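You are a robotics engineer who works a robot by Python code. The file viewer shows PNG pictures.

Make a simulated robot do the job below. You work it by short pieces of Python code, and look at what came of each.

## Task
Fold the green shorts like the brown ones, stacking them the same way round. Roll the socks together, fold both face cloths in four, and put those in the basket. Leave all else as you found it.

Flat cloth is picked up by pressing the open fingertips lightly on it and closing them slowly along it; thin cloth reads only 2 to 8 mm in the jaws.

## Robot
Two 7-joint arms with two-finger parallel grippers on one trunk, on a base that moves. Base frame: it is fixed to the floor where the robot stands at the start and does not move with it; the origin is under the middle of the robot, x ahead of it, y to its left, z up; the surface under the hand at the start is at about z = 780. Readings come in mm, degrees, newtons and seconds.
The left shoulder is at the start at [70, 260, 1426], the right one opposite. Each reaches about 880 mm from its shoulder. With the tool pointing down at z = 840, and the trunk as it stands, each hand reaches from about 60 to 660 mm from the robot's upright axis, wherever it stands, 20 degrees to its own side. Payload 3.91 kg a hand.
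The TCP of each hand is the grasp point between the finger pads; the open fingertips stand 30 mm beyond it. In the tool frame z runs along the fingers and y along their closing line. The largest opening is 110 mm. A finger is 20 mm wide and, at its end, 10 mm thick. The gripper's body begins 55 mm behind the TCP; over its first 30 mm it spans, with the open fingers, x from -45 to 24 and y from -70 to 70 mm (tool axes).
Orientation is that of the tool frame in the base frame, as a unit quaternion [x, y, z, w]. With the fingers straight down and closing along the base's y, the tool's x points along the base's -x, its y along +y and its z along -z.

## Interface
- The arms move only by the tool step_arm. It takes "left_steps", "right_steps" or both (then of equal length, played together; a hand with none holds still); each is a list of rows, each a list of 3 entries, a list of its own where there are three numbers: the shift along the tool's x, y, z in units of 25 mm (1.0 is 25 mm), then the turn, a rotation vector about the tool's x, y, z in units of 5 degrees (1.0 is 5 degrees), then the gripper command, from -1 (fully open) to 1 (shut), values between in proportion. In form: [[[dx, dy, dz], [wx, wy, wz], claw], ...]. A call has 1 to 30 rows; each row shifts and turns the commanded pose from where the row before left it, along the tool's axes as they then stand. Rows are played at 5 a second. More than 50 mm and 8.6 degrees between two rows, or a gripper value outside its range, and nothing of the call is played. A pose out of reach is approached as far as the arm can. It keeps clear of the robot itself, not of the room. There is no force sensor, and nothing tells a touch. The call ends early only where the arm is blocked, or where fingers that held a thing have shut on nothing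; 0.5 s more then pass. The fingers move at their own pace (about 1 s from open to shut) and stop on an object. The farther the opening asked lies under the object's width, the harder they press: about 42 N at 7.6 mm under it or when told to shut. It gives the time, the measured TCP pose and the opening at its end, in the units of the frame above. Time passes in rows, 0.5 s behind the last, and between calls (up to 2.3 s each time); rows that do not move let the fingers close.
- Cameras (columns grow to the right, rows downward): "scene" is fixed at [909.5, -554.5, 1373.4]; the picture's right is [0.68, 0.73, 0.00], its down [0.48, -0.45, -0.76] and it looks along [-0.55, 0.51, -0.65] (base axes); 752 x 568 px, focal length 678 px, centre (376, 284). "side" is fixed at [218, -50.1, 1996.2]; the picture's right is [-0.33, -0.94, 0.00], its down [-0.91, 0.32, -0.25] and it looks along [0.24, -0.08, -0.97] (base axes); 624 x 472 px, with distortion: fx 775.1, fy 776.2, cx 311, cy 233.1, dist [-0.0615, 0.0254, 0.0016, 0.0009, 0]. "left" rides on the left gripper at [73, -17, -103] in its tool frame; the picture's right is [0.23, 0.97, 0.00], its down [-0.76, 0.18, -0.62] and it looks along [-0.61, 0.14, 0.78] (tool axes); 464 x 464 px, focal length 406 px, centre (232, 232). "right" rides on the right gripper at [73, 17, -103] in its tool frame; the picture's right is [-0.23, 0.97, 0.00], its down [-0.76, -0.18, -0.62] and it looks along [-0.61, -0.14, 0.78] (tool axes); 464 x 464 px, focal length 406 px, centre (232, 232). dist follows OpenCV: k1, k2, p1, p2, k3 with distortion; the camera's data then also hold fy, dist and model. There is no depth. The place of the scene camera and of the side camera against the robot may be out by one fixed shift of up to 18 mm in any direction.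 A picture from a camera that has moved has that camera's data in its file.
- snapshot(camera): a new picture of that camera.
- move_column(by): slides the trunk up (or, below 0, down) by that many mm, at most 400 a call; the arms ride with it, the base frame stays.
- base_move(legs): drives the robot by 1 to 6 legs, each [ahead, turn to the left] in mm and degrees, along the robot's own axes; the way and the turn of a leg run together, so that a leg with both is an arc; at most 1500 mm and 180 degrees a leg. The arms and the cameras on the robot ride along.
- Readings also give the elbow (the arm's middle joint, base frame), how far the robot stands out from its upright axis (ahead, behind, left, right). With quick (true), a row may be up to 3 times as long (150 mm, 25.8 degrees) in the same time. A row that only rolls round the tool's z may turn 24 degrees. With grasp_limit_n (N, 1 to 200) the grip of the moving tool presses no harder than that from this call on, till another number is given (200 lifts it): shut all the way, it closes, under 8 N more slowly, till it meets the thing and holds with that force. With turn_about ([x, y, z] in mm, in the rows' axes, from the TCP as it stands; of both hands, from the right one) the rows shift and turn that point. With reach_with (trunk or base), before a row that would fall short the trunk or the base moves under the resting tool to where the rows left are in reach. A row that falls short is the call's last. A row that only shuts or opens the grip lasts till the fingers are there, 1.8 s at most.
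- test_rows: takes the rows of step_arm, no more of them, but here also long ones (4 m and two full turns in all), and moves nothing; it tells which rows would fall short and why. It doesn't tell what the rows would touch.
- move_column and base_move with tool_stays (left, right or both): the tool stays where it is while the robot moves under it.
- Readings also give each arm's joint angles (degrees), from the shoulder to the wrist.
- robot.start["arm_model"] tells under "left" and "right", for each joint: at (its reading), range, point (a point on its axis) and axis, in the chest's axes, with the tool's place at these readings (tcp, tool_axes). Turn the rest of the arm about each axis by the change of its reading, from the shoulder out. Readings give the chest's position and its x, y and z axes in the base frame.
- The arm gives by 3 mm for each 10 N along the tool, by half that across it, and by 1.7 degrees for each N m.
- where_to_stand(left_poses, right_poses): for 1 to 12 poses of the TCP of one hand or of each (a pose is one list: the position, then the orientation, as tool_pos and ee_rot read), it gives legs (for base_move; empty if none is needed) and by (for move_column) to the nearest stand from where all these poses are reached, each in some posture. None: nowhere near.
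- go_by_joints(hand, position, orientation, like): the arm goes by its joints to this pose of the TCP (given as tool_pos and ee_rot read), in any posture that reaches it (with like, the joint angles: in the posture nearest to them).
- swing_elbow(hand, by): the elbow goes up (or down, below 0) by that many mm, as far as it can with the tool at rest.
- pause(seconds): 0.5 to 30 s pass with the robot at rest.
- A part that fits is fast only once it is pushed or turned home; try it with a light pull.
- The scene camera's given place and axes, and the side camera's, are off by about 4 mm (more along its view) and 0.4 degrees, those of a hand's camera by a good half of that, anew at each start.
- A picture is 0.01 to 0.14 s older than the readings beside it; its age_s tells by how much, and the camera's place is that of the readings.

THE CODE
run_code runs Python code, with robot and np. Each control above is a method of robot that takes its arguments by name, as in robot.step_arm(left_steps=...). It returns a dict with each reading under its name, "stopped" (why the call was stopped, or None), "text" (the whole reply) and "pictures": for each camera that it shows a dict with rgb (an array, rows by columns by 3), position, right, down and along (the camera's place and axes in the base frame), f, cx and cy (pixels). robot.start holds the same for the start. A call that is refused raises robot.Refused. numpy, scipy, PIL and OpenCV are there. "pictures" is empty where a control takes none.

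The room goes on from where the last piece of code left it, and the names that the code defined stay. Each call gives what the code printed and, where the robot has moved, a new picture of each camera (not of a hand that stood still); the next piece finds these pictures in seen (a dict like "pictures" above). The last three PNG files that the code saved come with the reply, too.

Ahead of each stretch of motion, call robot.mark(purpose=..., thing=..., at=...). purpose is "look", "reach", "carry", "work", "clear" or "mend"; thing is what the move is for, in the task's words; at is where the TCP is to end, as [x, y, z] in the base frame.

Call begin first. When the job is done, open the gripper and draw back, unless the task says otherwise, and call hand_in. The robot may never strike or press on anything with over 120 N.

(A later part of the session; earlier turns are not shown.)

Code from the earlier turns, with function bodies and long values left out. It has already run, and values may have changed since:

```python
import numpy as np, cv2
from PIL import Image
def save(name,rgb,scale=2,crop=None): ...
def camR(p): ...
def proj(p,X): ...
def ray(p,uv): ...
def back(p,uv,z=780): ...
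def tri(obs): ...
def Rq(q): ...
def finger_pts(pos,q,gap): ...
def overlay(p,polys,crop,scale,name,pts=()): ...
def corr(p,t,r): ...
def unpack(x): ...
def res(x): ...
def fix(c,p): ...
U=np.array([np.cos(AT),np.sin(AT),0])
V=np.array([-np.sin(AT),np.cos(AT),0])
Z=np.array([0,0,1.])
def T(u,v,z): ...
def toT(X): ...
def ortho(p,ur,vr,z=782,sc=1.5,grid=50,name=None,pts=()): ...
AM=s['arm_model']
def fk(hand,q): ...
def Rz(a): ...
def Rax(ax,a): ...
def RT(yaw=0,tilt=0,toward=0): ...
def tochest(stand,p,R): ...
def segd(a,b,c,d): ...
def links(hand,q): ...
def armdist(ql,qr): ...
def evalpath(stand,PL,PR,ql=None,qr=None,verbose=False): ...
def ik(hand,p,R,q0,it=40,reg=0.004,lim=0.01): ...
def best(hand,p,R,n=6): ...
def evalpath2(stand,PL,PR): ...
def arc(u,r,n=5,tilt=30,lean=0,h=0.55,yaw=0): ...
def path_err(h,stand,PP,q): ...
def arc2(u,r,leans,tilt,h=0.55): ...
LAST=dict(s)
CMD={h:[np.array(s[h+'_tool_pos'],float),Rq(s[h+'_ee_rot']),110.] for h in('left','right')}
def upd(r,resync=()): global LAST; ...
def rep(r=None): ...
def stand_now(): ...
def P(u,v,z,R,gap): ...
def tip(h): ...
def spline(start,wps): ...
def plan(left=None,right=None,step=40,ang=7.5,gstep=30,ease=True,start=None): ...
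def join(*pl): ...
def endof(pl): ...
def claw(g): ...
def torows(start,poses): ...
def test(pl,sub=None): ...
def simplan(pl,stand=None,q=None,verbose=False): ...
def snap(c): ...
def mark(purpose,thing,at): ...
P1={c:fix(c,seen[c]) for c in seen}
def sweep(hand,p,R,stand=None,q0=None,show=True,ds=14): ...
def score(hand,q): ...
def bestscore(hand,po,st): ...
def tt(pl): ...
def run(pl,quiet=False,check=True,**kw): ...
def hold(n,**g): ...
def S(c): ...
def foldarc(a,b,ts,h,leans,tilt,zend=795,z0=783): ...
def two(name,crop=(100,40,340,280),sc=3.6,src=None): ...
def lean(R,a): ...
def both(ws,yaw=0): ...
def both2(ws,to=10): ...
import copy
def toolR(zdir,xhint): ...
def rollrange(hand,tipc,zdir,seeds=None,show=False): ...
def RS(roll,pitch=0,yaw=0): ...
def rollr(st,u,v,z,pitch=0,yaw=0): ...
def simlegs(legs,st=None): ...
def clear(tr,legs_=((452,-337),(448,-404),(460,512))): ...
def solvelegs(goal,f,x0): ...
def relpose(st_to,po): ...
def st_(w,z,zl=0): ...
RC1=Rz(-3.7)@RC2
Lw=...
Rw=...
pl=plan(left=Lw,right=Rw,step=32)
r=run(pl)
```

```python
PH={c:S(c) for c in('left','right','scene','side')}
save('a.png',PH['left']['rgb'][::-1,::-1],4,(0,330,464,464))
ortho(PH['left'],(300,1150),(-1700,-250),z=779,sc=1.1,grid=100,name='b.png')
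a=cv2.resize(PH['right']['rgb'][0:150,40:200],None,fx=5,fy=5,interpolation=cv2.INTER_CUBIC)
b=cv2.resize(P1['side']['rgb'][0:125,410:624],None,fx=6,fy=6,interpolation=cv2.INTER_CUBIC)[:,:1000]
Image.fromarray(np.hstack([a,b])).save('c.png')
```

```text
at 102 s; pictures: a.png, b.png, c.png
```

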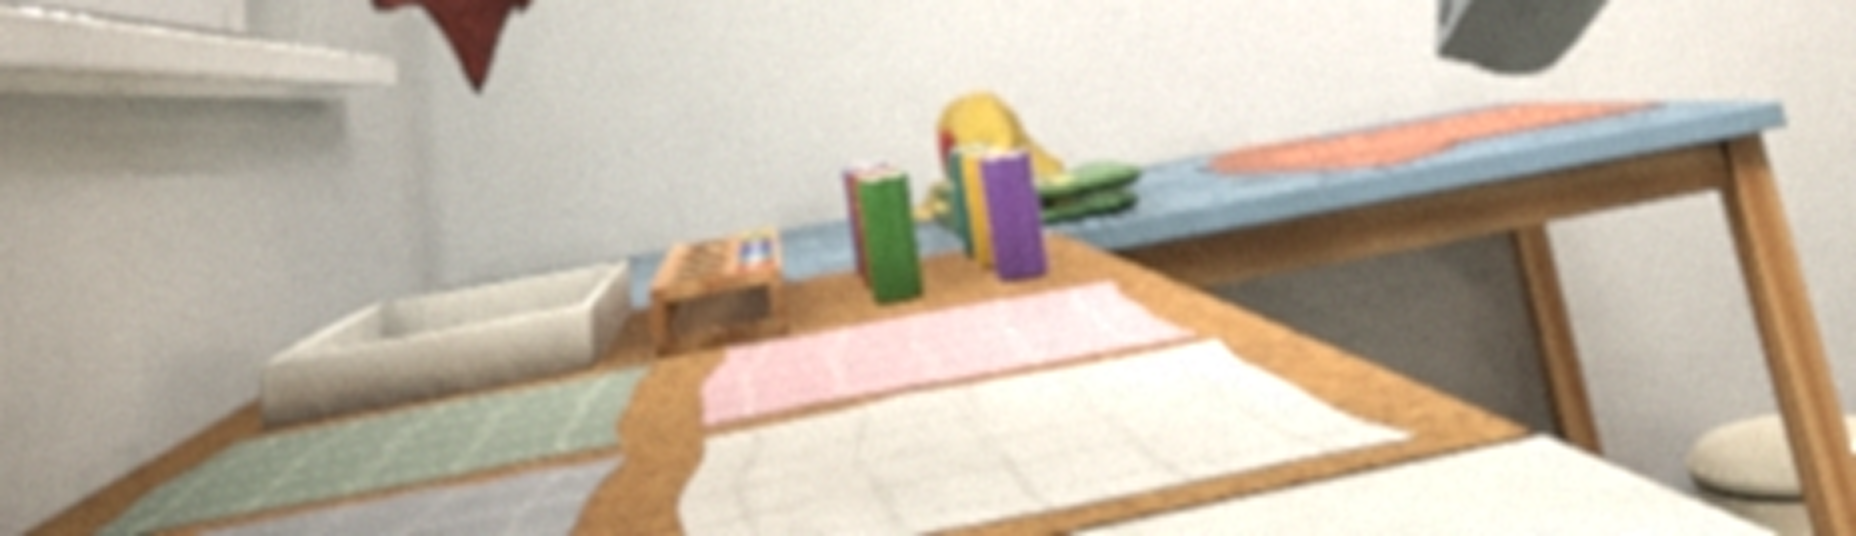

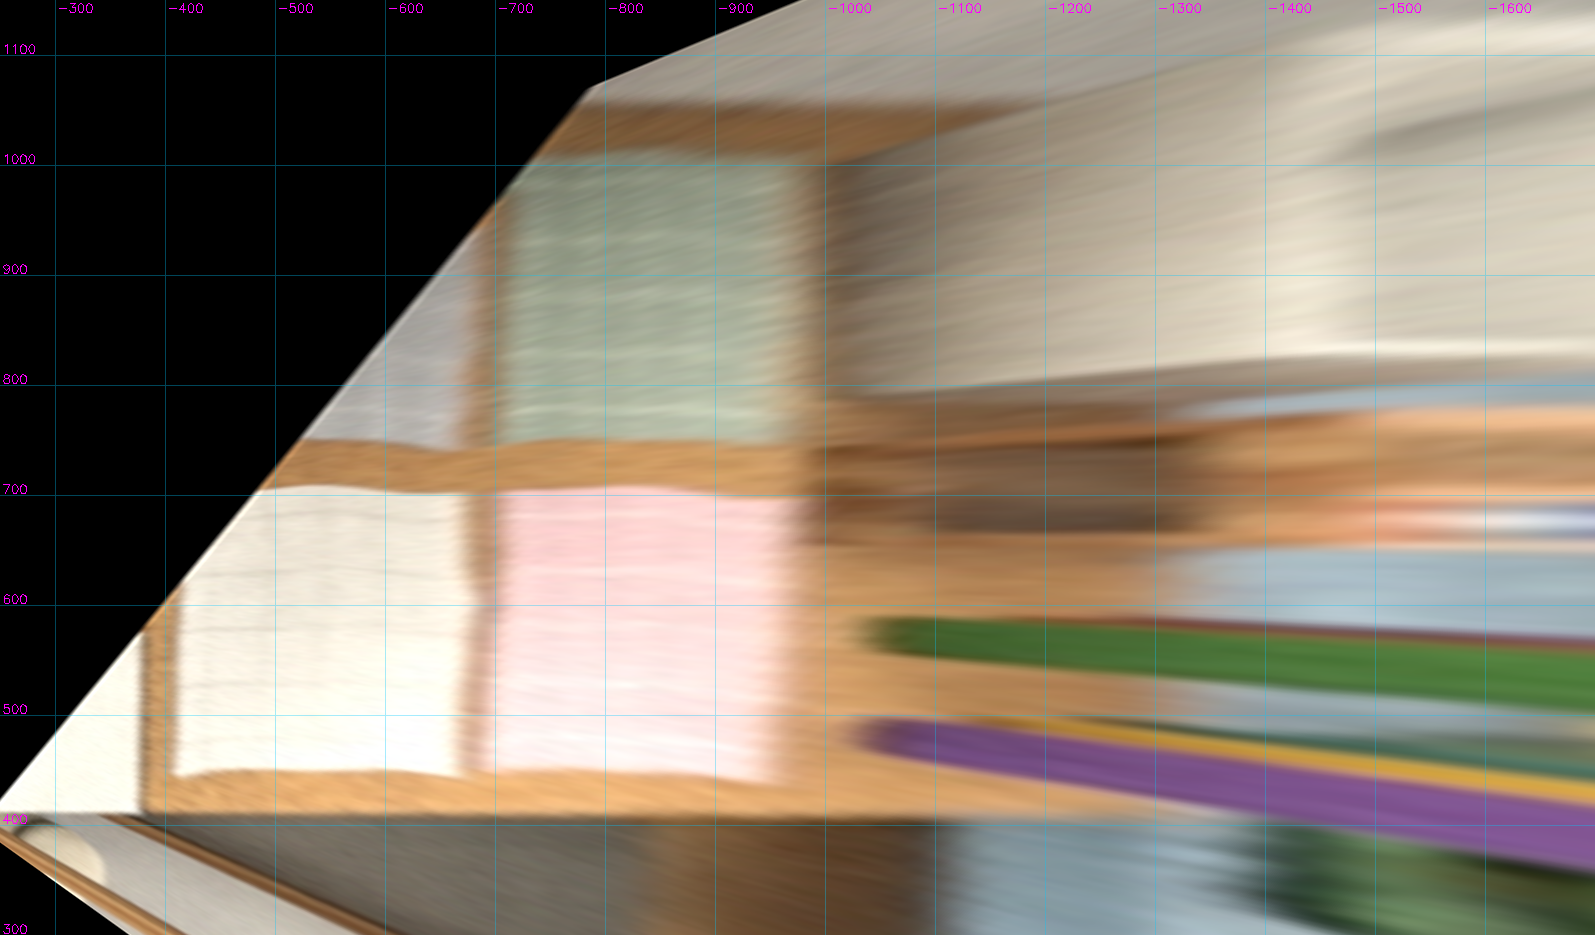

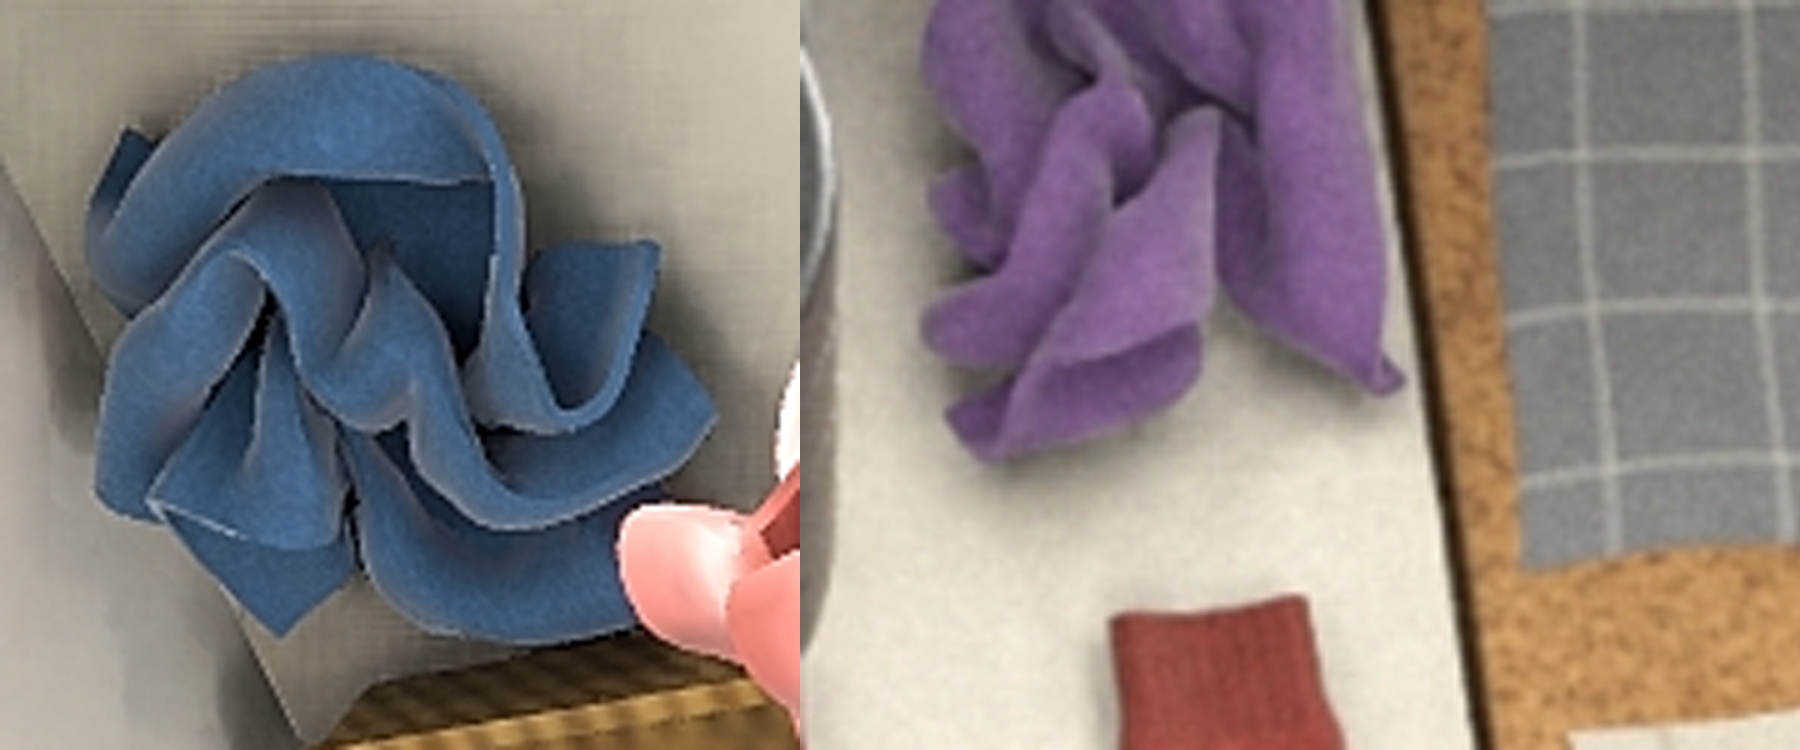

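```python
def zoom(p,crop,sc,step=10):
    x0,y0,x1,y1=crop
    im=cv2.resize(np.ascontiguousarray(p['rgb'][y0:y1,x0:x1]),None,fx=sc,fy=sc,interpolation=cv2.INTER_CUBIC)
    for x in range(int(np.ceil(x0/step))*step,x1,step):
        X=int((x-x0+.5)*sc);cv2.line(im,(X,0),(X,8),(0,255,255),1)
        if x%(2*step)==0: cv2.putText(im,str(x),(X-10,20),0,.4,(255,0,255),1)
    for y in range(int(np.ceil(y0/step))*step,y1,step):
        Y=int((y-y0+.5)*sc);cv2.line(im,(0,Y),(8,Y),(0,255,255),1)
        if y%(2*step)==0: cv2.putText(im,str(y),(10,Y+4),0,.4,(255,0,255),1)
    return im
def sheet(name,*ims):
    H=max(i.shape[0] for i in ims);Image.fromarray(np.hstack([np.pad(i,((0,H-i.shape[0]),(0,6),(0,0))) for i in ims])).save(name)
sheet('a.png',zoom(PH['scene'],(200,80,430,420),3),zoom(PH['left'],(290,100,410,320),4.5))
sheet('b.png',zoom(PH['side'],(355,0,490,100),7),zoom(PH['right'],(160,0,340,200),4))
def onwall(p,uv,u=1065):
    d=ray(p,uv);o=p['position'];return toT(o+d*(u-o@U)/(d@U)).round()
for u in(1065,1020,980): print(u,[onwall(PH['left'],uv,u) for uv in[(366,114),(366,119),(462,125),(462,115),(403,128)]])
```

```text
1065 [array([ 1065., -1789.,  1028.]), array([ 1065., -1797.,  1050.]), array([1065., -780., 1034.]), array([1065., -780., 1012.]), array([ 1065., -1226.,  1063.])]
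1020 [array([ 1020., -1568.,  1016.]), array([ 1020., -1575.,  1037.]), array([1020., -671., 1022.]), array([1020., -671., 1002.]), array([ 1020., -1067.,  1047.])]
980 [array([  980., -1371.,  1006.]), array([  980., -1377.,  1024.]), array([ 980., -573., 1011.]), array([ 980., -573.,  994.]), array([ 980., -926., 1034.])]
at 102 s; pictures: a.png, b.png
```

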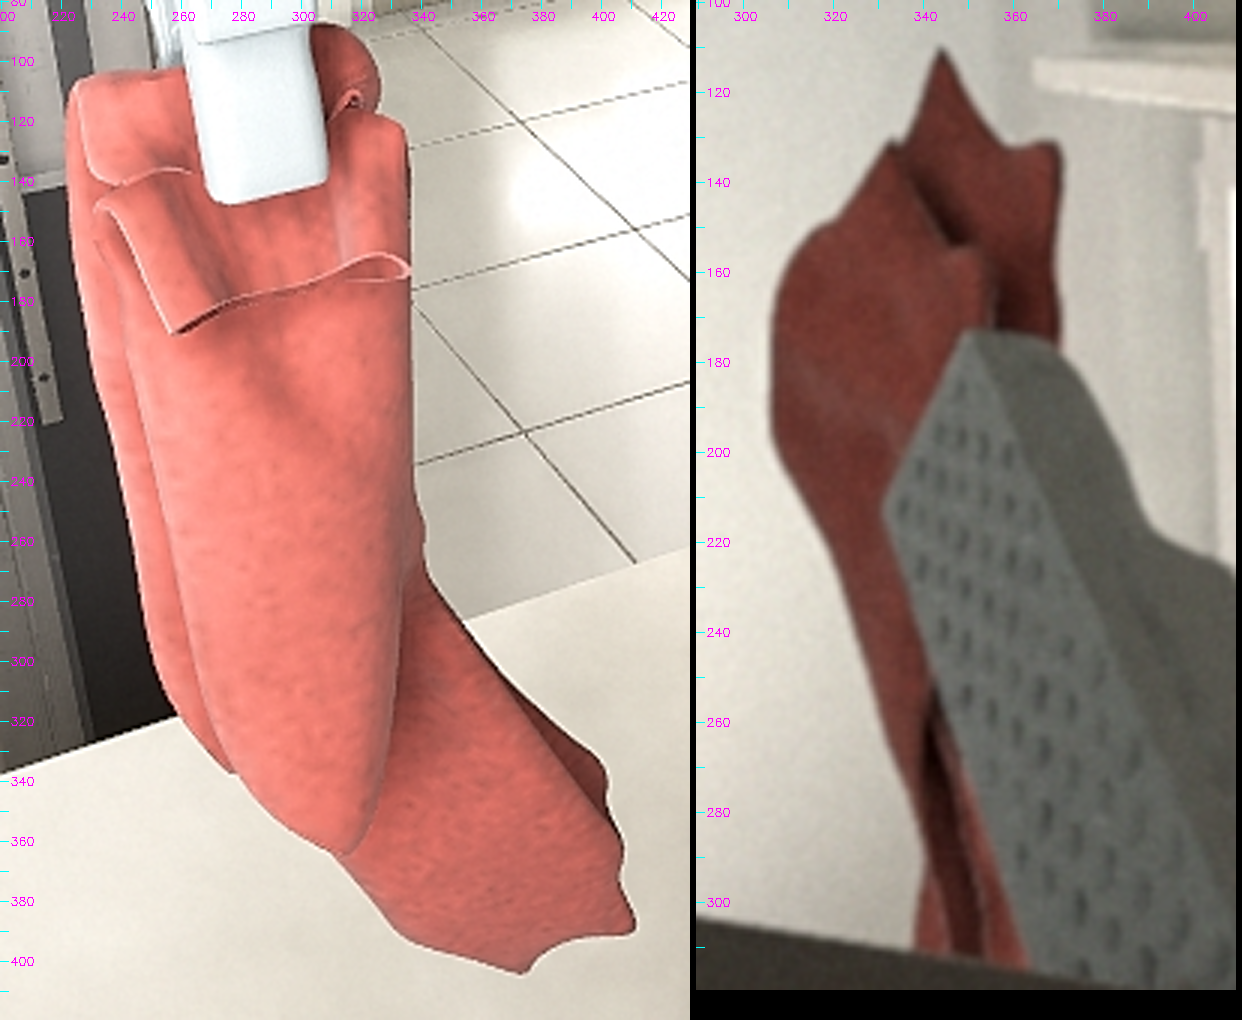

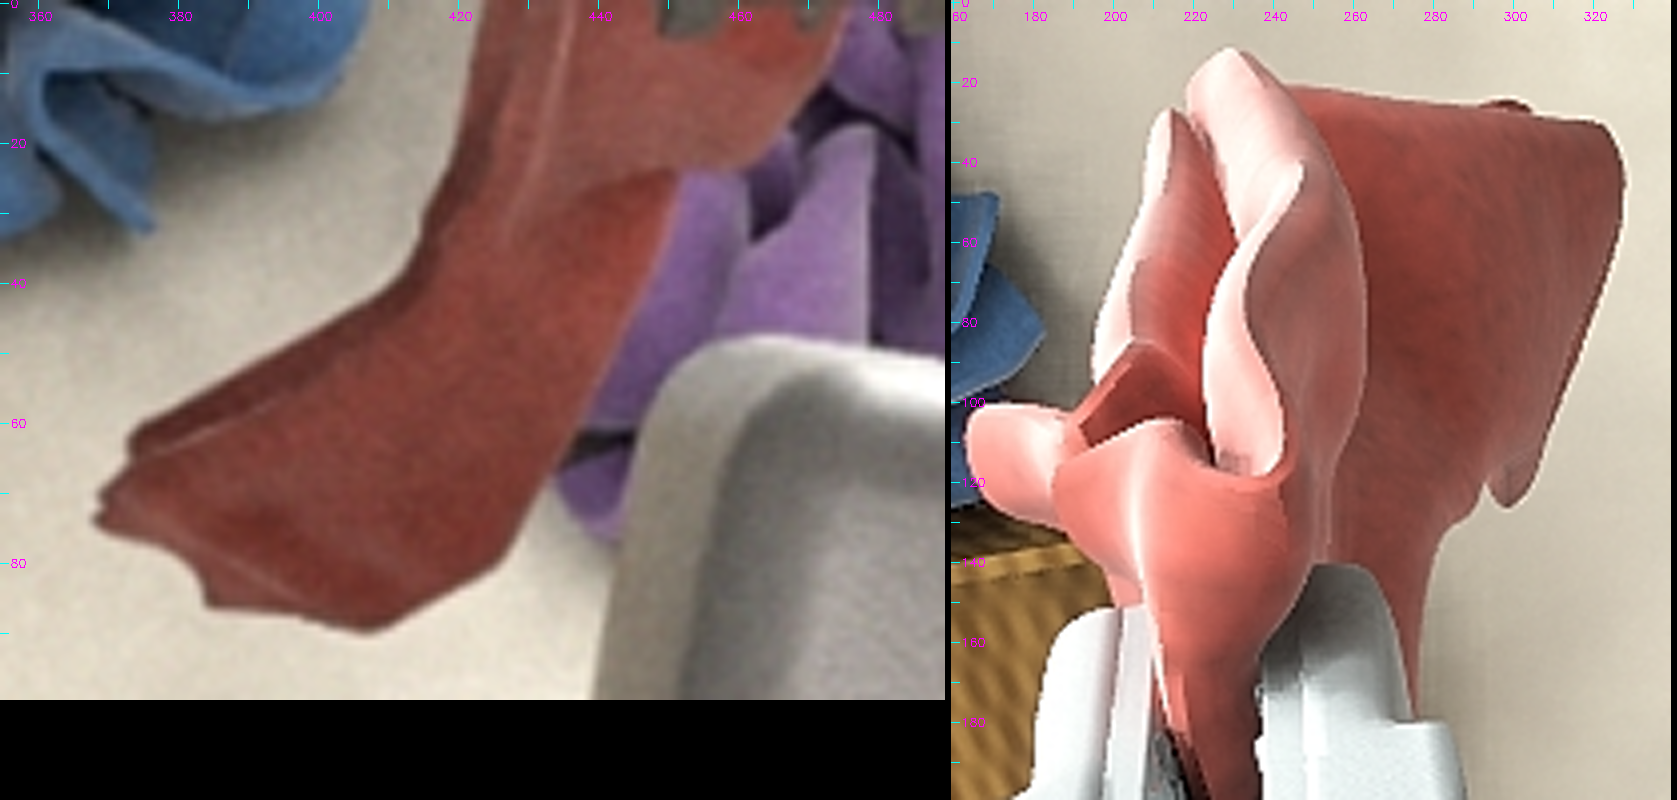

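```python
def tr3(PP,**o):
    X,e=tri([(PP[c],np.array(uv,float)) for c,uv in o.items()]);return toT(X).round(),[float(np.hypot(*a).round(1)) for a in e]
print('s1 sole spike',tr3(PH,scene=(374,404),left=(344,110),side=(384,86)))
print('s1 instep spike',tr3(PH,scene=(410,389),left=(368,132),side=(368,74)),tr3(PH,scene=(410,389),left=(368,132)))
print('s1 instep shoulder',tr3(PH,scene=(406,360),side=(373,63)))
print('s2 sole spike',tr3(PH,left=(332,131),side=(396,87)))
print('s2 instep spike',tr3(PH,left=(350,155),side=(369,70)),tr3(PH,left=(350,155),right=(298,125)))
print('s2 sole bulge',tr3(PH,left=(307,185),side=(426,80),right=(325,35)))
print('s1 sole shoulder',tr3(PH,scene=(333,391),side=(408,88)))
print('heel',tr3(PH,scene=(312,363),side=(460,23)),tr3(PH,scene=(312,363),right=(214,28)),'heel2',tr3(PH,scene=(275,336),right=(228,12)))
print('instep',tr3(PH,scene=(341,268),side=(413,37)))
def onu(p,uv,u):
    d=ray(p,uv);o=p['position'];return toT(o+d*(u-o@U)/(d@U)).round()
# view of the far face on the plane u=700
def face(p,u,vr,zr,sc=3,name=None):
    zs=np.arange(zr[1],zr[0],-1/sc);vs=np.arange(vr[1],vr[0],-1/sc)
    X=u*U+vs[None,:,None]*V+zs[:,None,None]*Z
    uv=np.nan_to_num(proj(p,X),nan=-99).astype(np.float32);im=cv2.remap(p['rgb'],uv[...,0],uv[...,1],cv2.INTER_CUBIC)
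    for z in np.arange(np.ceil(zr[0]/20)*20,zr[1],20):
        y=int((zr[1]-z)*sc);cv2.line(im,(0,y),(12,y),(0,255,255),1);cv2.putText(im,str(int(z)),(14,y+4),0,.4,(255,0,255),1)
    for v in np.arange(np.ceil(vr[0]/20)*20,vr[1],20):
        x=int((vr[1]-v)*sc);cv2.line(im,(x,0),(x,12),(0,255,255),1);cv2.putText(im,str(int(v)),(x-14,24),0,.4,(255,0,255),1)
    return im
sheet('a.png',face(PH['scene'],712,(-260,-40),(900,1230)),face(PH['side'],700,(-260,-40),(900,1230)))
```

```text
s1 sole spike (array([ 711., -123.,  935.]), [3.5, 3.1, 1.3])
s1 instep spike (array([723., -98., 953.]), [3.0, 3.4, 0.7]) (array([ 724., -100.,  953.]), [2.7, 3.1])
s1 instep shoulder (array([ 724., -103.,  985.]), [0.5, 0.2])
s2 sole spike (array([ 701., -136.,  952.]), [1.0, 0.6])
s2 instep spike (array([714., -98., 971.]), [8.5, 4.1]) (array([711., -86., 968.]), [7.7, 5.8])
s2 sole bulge (array([ 682., -169., 1002.]), [4.1, 2.7, 5.2])
s1 sole shoulder (array([ 698., -154.,  950.]), [0.1, 0.1])
heel (array([ 747., -202., 1053.]), [24.6, 11.3]) (array([ 748., -192., 1047.]), [8.1, 8.9]) heel2 (array([ 732., -205., 1065.]), [2.6, 3.1])
instep (array([ 709., -146., 1082.]), [0.8, 0.4])
at 102 s; pictures: a.png
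```

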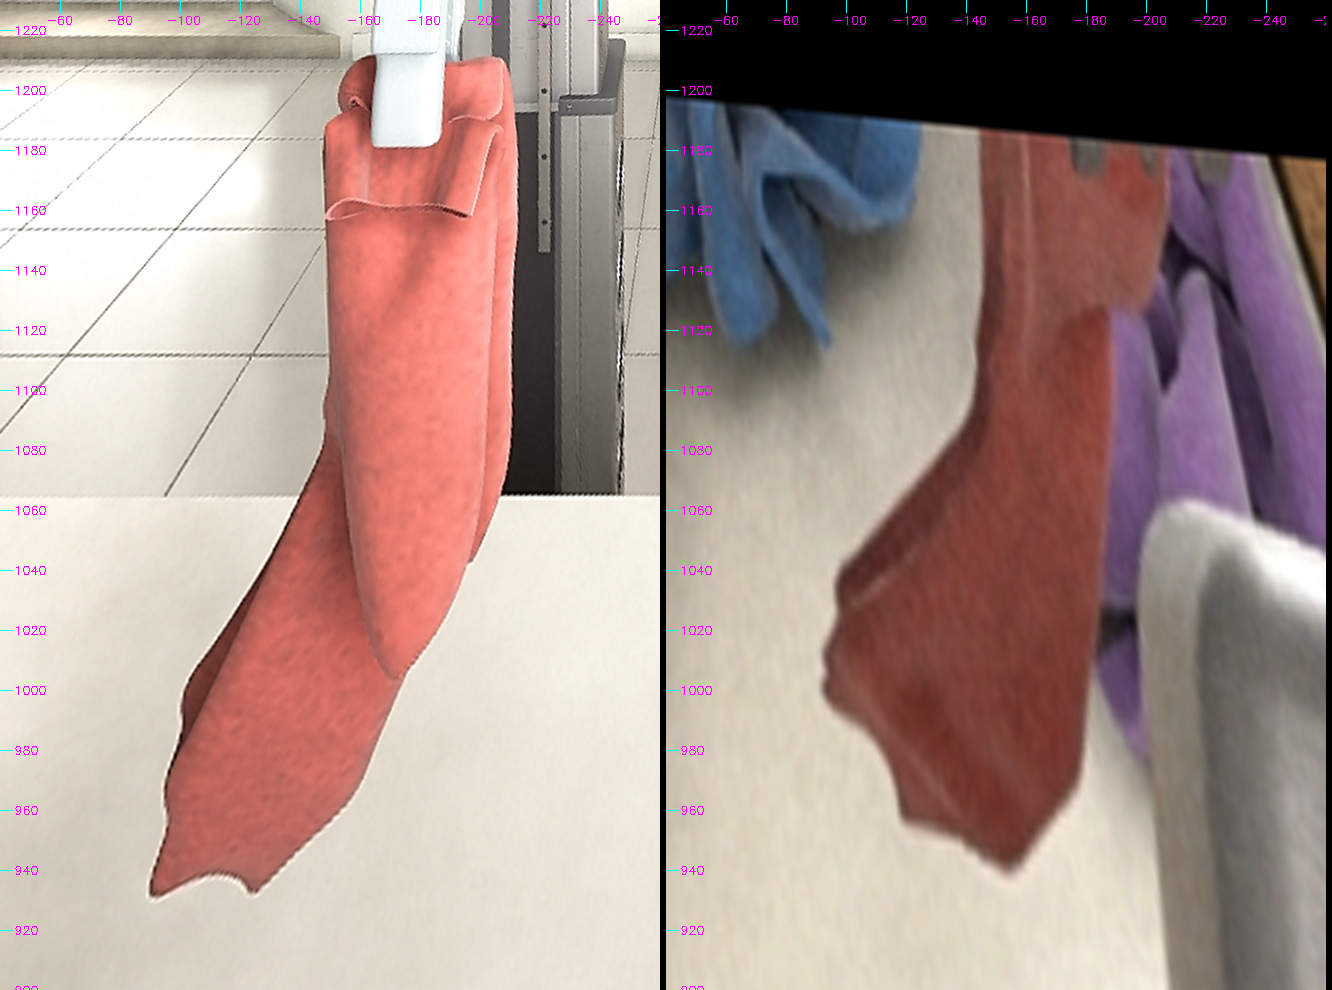

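```python
RSc=RS(15,24,-12);ac=toT(RSc[:,2]);edge=np.array([715,-105,988.]);tipc=edge+43*ac;pre=edge-35*ac
print(ac.round(2),tipc.round(),pre.round())
# present roll
Rl=CMD['left'][1];print('roll now',np.degrees(np.arctan2(Rl[:,0]@U,Rl[:,0]@Z)))
def spin(r0,r1,pos,n=None,gap=0,pitch=0):
    n=n or int(np.ceil(abs(r1-r0)/22));return [P(*pos,RS(r,pitch),gap) for r in np.linspace(r0,r1,n+1)[1:]]
ap=plan(left=[P(690,-5,995,RS(90,23,-6),85),P(*pre,RSc,80),P(*tipc,RSc,80),P(708,-193,983,RS(15,0),0)],step=60,ang=16)
for r1 in(320,345,360,375):
    pl={'left':ap['left']+spin(15,r1,(708,-193,983))};print(r1,len(ap['left']),len(pl['left']),tt(pl)[:260])
print(simplan(ap)[2])
for nm,po in[('clamp',P(*tipc,RSc,0)),('end983',P(708,-193,983,RS(15,0),0)),('end940',P(700,-170,940,RS(15,0),0))]:
    old=copy.deepcopy(AM['left']['range']);AM['left']['range'][6]=[-900,900];print(nm);sweep('left',po[0],po[1],q0=[30,10,-20,50,-60,20,-170],ds=28);AM['left']['range']=old
```

```text
[-0.19 -0.89 -0.41] [ 707. -143.  971.] [ 722.  -74. 1002.]
roll now 154.74992295264371
320 15 29 every row is in reach
345 15 30 every row is in reach
360 15 31 every row is in reach
375 15 32 every row is in reach
{'left': array([  42.47224289,   15.82459151,  -91.0522849 ,   64.98961095,
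          3.31976712,   39.37639719, -120.64701195]), 'right': [111.7, 12.2, -108.3, 113.8, -70.5, 4.3, 100.3]}
clamp
   [  74   11 -145   73   32   27  -89] elbow [ 423  313 -128] margin 1
   [  72   13 -139   74   25   28  -94] elbow [ 418  326 -135] margin 8
   [  67   18 -123   75    7   30 -106] elbow [ 403  351 -157] margin 24
   [  61   20 -106   75  -11   30 -117] elbow [ 385  364 -184] margin 40
   [  54   21  -90   73  -29   27 -129] elbow [ 365  366 -214] margin 43
   [  47   19  -73   70  -45   23 -140] elbow [ 345  355 -243] margin 38
   [  41   15  -55   66  -60   15 -150] elbow [ 327  334 -269] margin 23
   [  36   10  -38   61  -74    4 -160] elbow [ 312  305 -289] margin 10
   [  34    5  -24   56  -82   -7 -166] elbow [ 303  279 -299] margin 1
end983
   [  56    4 -145   51   64   22  -74] elbow [ 369  269 -234] margin 1
   [  54    8 -132   56   51   30  -85] elbow [ 363  293 -239] margin 15
   [  50   13 -117   61   35   36  -98] elbow [ 351  316 -249] margin 30
   [  46   15 -102   64   16   39 -111] elbow [ 334  330 -264] margin 38
   [  41   16  -87   65   -2   39 -125] elbow [ 315  334 -280] margin 38
   [  36   14  -72   64  -21   38 -138] elbow [ 298  326 -296] margin 37
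   [  32   11  -57   60  -39   35 -151] elbow [ 284  308 -310] margin 34
   [  29    7  -41   55  -55   28 -164] elbow [ 274  283 -319] margin 28
   [  28    1  -26   48  -69   18 -176] elbow [ 271  255 -322] margin 14
   [  28   -4   -9   40  -79    5 -186] elbow [ 272  230 -320] margin 4
   [  28   -6   -2   37  -82   -1 -190] elbow [ 273  222 -318] margin 1
end940
   [  35   -5 -128    4   75   49  -54] elbow [ 267  200 -319] margin 1
   [  36   -4 -135    8   76   41  -54] elbow [ 276  214 -315] margin 5
   [  41   -1 -145   18   76   31  -56] elbow [ 298  235 -302] margin 2
   [  45    3 -141   32   69   32  -68] elbow [ 321  258 -285] margin 6
   [  46    7 -128   43   55   39  -82] elbow [ 328  284 -277] margin 18
   [  45   11 -115   51   38   43  -97] elbow [ 325  306 -277] margin 31
   [  42   14 -102   55   19   46 -112] elbow [ 315  321 -283] margin 36
   [  38   15  -88   57    0   47 -126] elbow [ 303  326 -292] margin 37
   [  35   14  -75   55  -19   46 -140] elbow [ 292  320 -302] margin 36
   [  32   11  -62   51  -37   43 -155] elbow [ 284  305 -310] margin 33
   [  31    7  -49   44  -54   39 -170] elbow [ 284  283 -312] margin 29
   [  32    2  -37   32  -68   32 -184] elbow [ 294  257 -306] margin 15
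   [  36   -1  -32   18  -76   31 -196] elbow [ 316  237 -288] margin 8
   [  41   -4  -42    8  -76   42 -199] elbow [ 336  217 -267] margin 5
   [  43   -5  -49    4  -75   49 -198] elbow [ 342  203 -259] margin 1
at 105 s; pictures: scene, side
```

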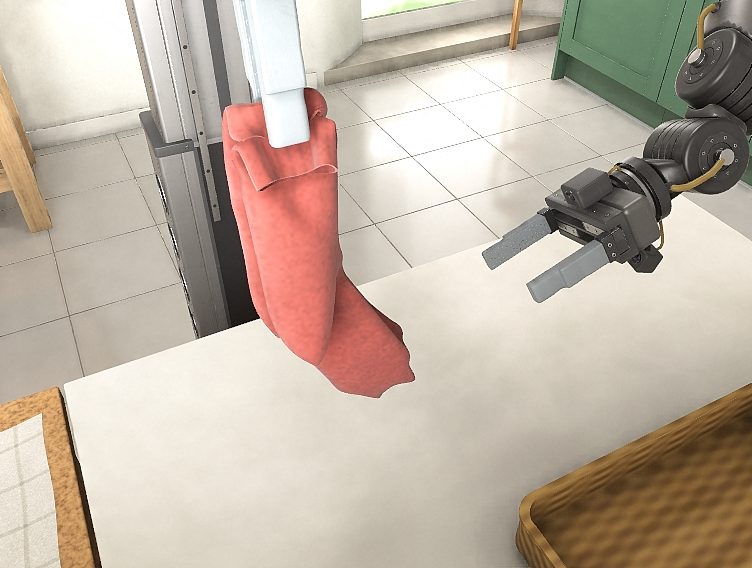

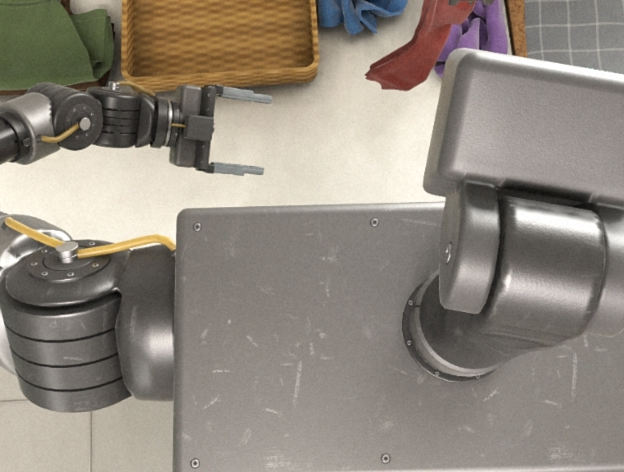

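```python
pre=edge-42*ac
pl=plan(left=[P(690,-5,995,RS(85,23,-6),85),P(*pre,RSc,80)],step=40,ang=8.4)
mark('reach','socks',pl['left'][-1][0]);r=run(pl)
PH={c:snap(c) for c in('left','right','scene','side')}
sheet('a.png',zoom(PH['scene'],(280,240,500,430),4),zoom(PH['left'],(100,0,380,300),2.6))
sheet('b.png',zoom(PH['side'],(300,0,490,110),6),zoom(PH['right'],(160,0,400,260),2.5))
```

```text
left tip(u,v,z) [ 722.7  -66.  1004.8] err [-0.1  1.4 -0.4] angerr 0.3 gap 82.1 q [  69.   30. -114.   81.   -5.   35. -113.] elbow [ 632.  333. 1288.]
right tip(u,v,z) [ 715.  -178.7 1190.2] err [0.1 1.2 0.3] angerr 0.3 gap 7.4 q [ 112.   12. -108.  114.  -71.    4.  100.] elbow [ 641. -402. 1554.]
t 109.0 stand [230. -75.] -2.1 chest z 1423.7 stopped None
at 109 s; pictures: scene, left, side, a.png, b.png
```

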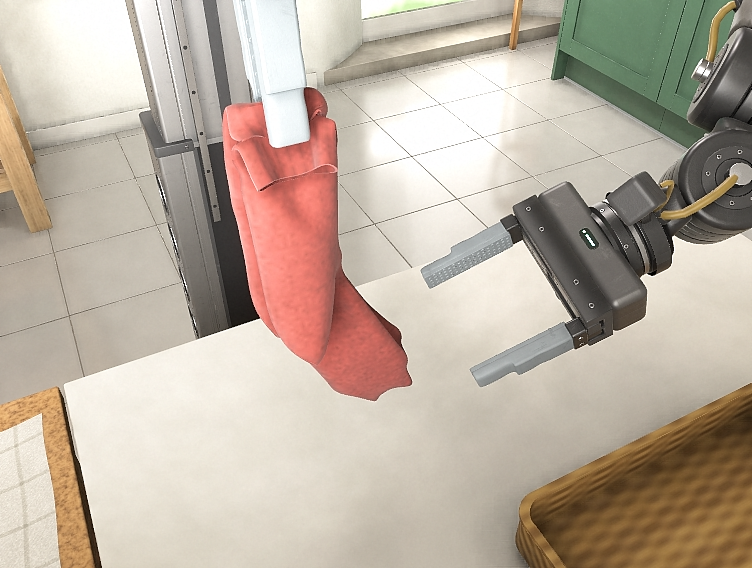

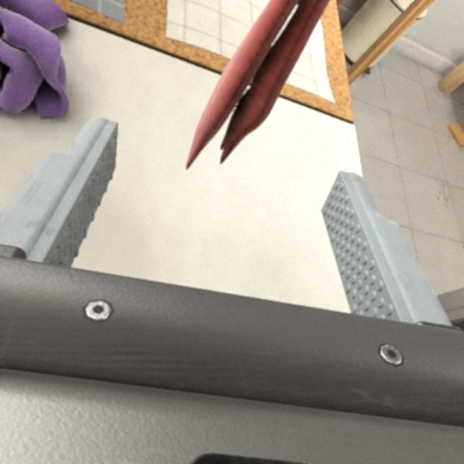

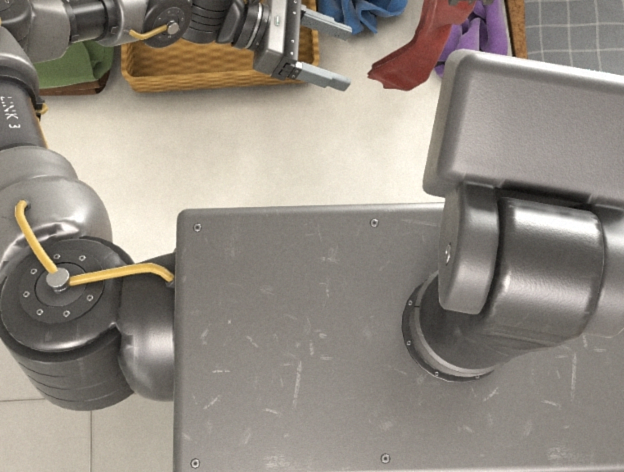

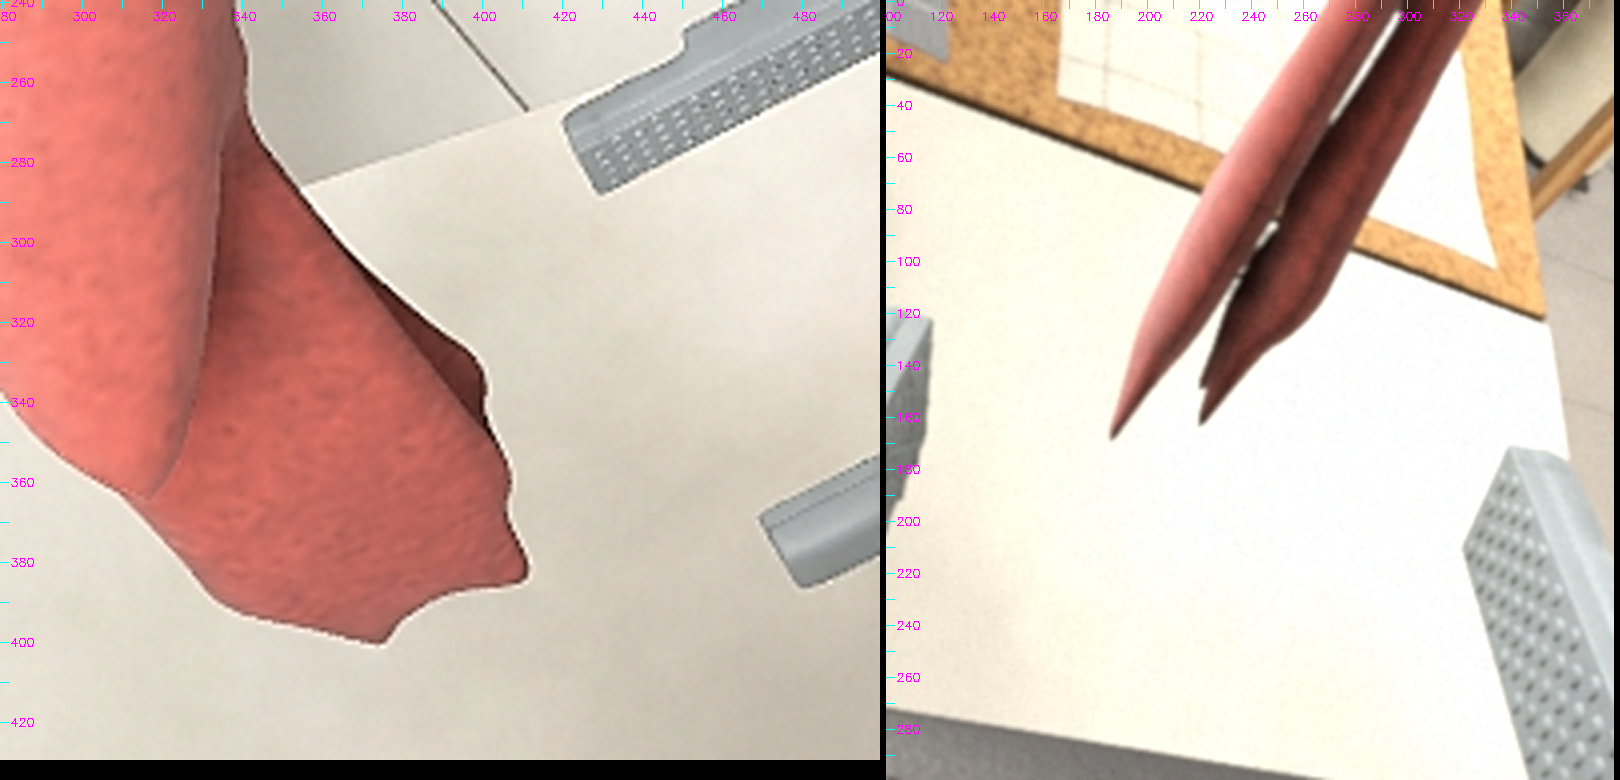

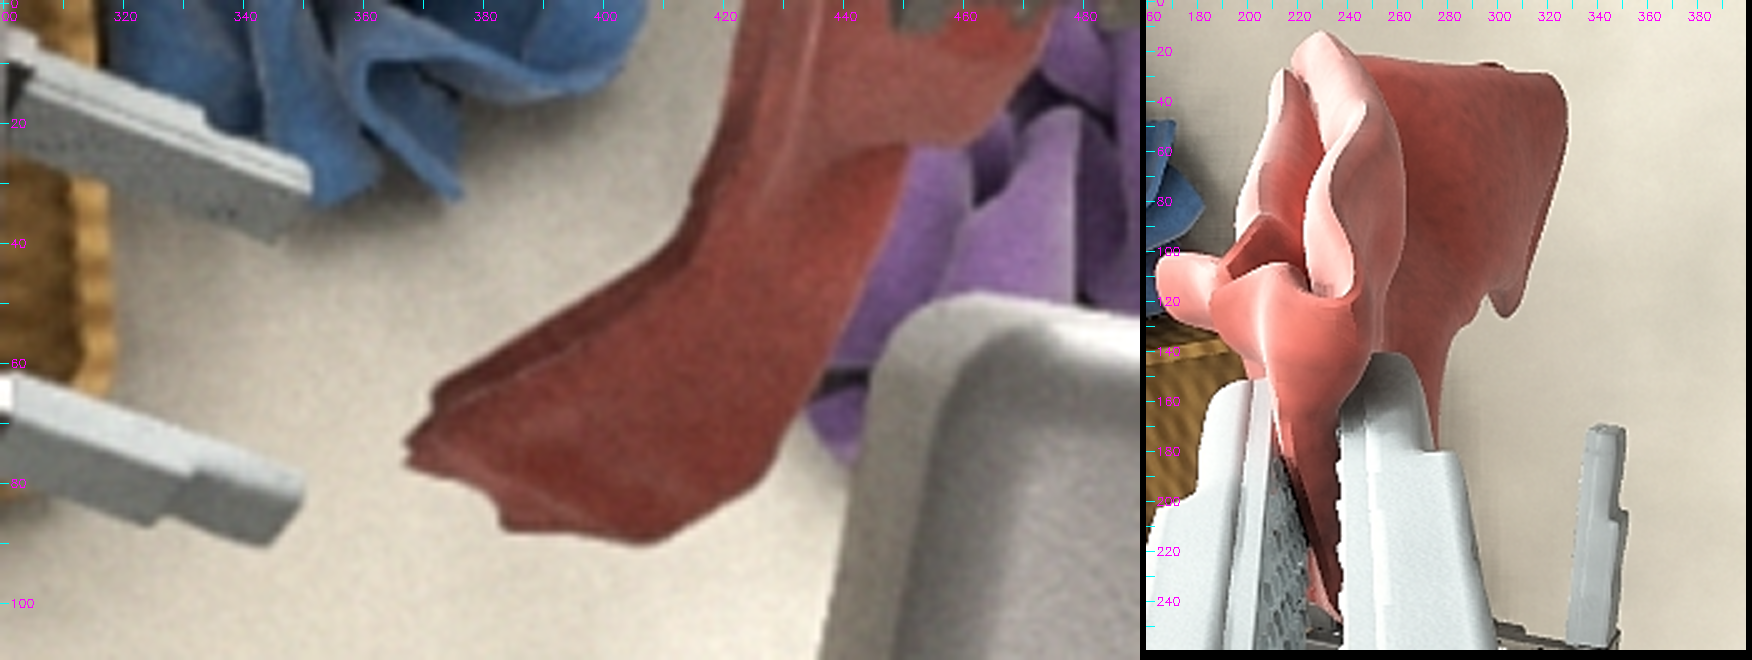

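```python
print('s1 instep spike',tr3(PH,scene=(411,384),left=(186,168),side=(367,77)))
print('s2 instep spike',tr3(PH,left=(220,163),side=(367,73)))
print('s1 sole spike',tr3(PH,scene=(375,401),side=(383,88)))
print('s1 instep shoulder',tr3(PH,scene=(406,358),side=(372,65)))
print('s2 instep shoulder',tr3(PH,scene=(399,330),side=(378,66)))
edge=np.array([714,-104,987.]);tipc=edge+44*ac
pl=plan(left=[P(*tipc,RSc,80)],step=25)
mark('reach','socks',pl['left'][-1][0]);r=run(pl)
PH={c:snap(c) for c in('left','right','scene','side')}
sheet('a.png',zoom(PH['scene'],(280,240,500,430),4),zoom(PH['left'],(100,0,380,300),2.6))
```

```text
s1 instep spike (array([721., -96., 951.]), [1.2, 4.7, 1.4])
s2 instep spike (array([714., -93., 972.]), [3.6, 1.2])
s1 sole spike (array([ 709., -121.,  931.]), [1.2, 0.6])
s1 instep shoulder (array([ 721., -101.,  984.]), [0.6, 0.3])
s2 instep shoulder (array([ 710., -104., 1005.]), [2.9, 1.6])
left tip(u,v,z) [ 705.6 -142.5  968.3] err [ 0.1  0.9 -0.8] angerr 0.3 gap 82.1 q [  64.   20. -113.   75.   -4.   30. -113.] elbow [ 637.  271. 1250.]
right tip(u,v,z) [ 715.2 -178.8 1190.2] err [0.3 1.1 0.3] angerr 0.3 gap 7.4 q [ 112.   12. -108.  114.  -71.    4.  100.] elbow [ 641. -402. 1554.]
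t 110.6 stand [230. -75.] -2.1 chest z 1423.7 stopped None
at 111 s; pictures: scene, left, side, a.png
```

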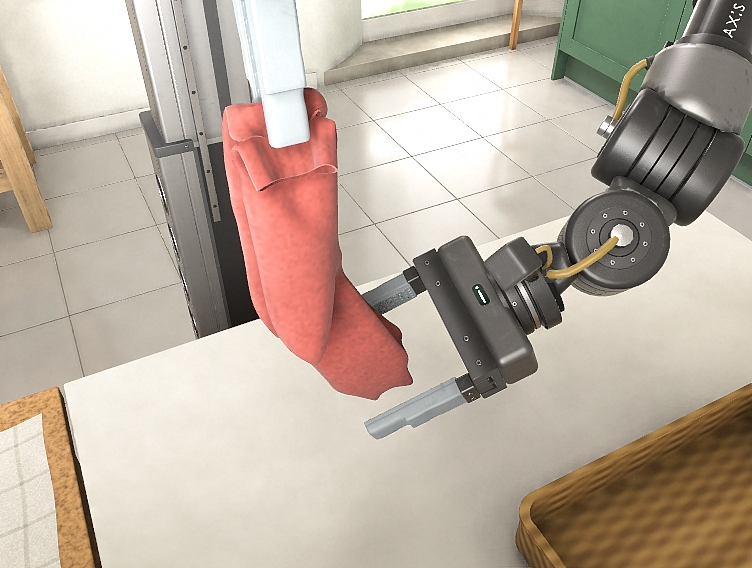

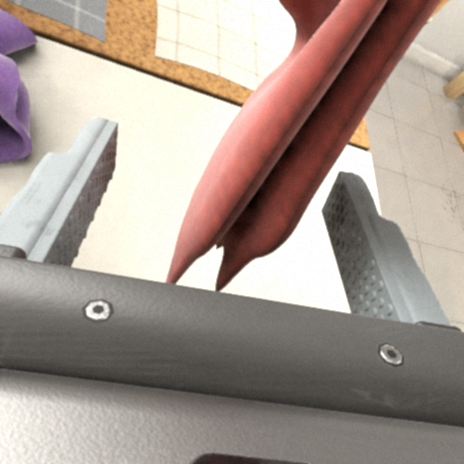

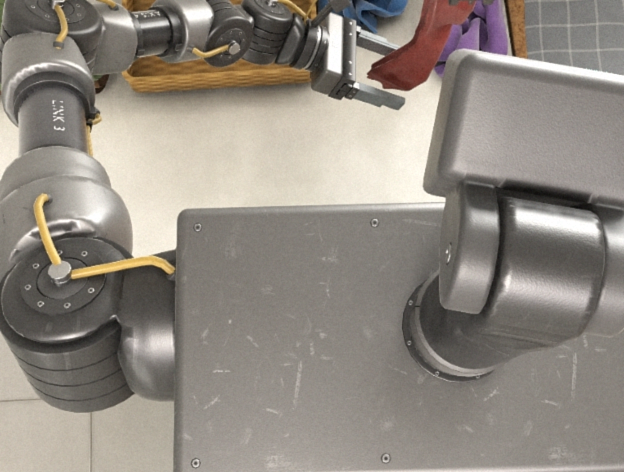

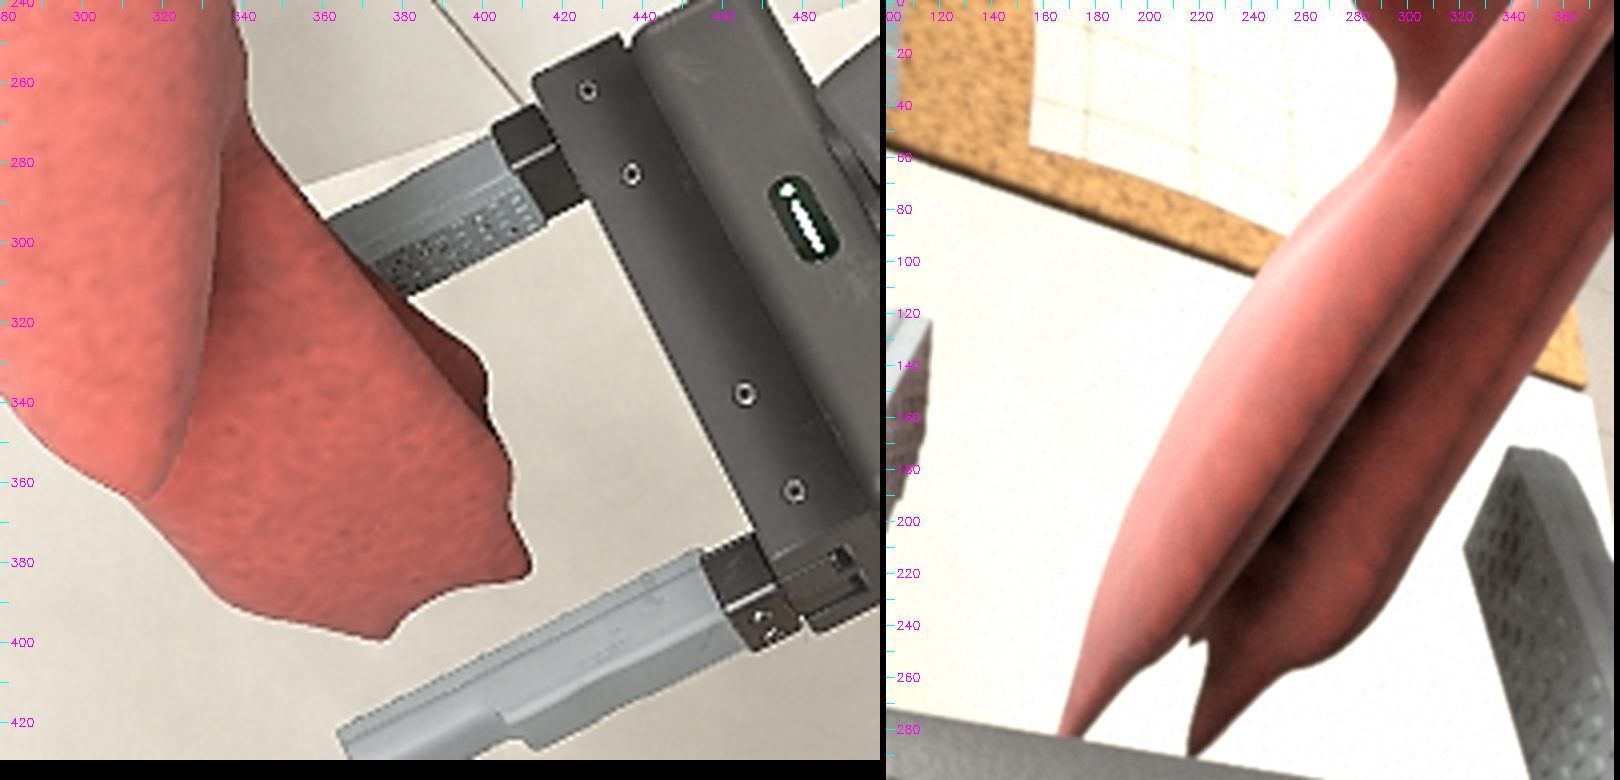

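```python
pl=plan(left=[P(*(tipc+[0,-0.5,1.5]),RSc,0)],gstep=16,ease=False)
mark('work','socks',pl['left'][-1][0]);r=run(join(pl,{'left':[pl['left'][-1]]}))
PH={c:snap(c) for c in('left','right','scene','side')}
sheet('a.png',zoom(PH['scene'],(280,240,500,430),4),zoom(PH['left'],(100,0,380,300),2.6))
```

```text
left tip(u,v,z) [ 705.7 -142.5  970.5] err [ 0.1  1.4 -0.2] angerr 0.3 gap 3.8 q [  64.   20. -113.   76.   -4.   30. -113.] elbow [ 636.  273. 1251.]
right tip(u,v,z) [ 715.2 -178.9 1190.1] err [0.3 1.  0.2] angerr 0.3 gap 7.4 q [ 112.   12. -108.  114.  -71.    4.  100.] elbow [ 641. -402. 1554.]
t 113.5 stand [230. -75.] -2.1 chest z 1423.7 stopped None
at 114 s; pictures: scene, left, side, a.png
```

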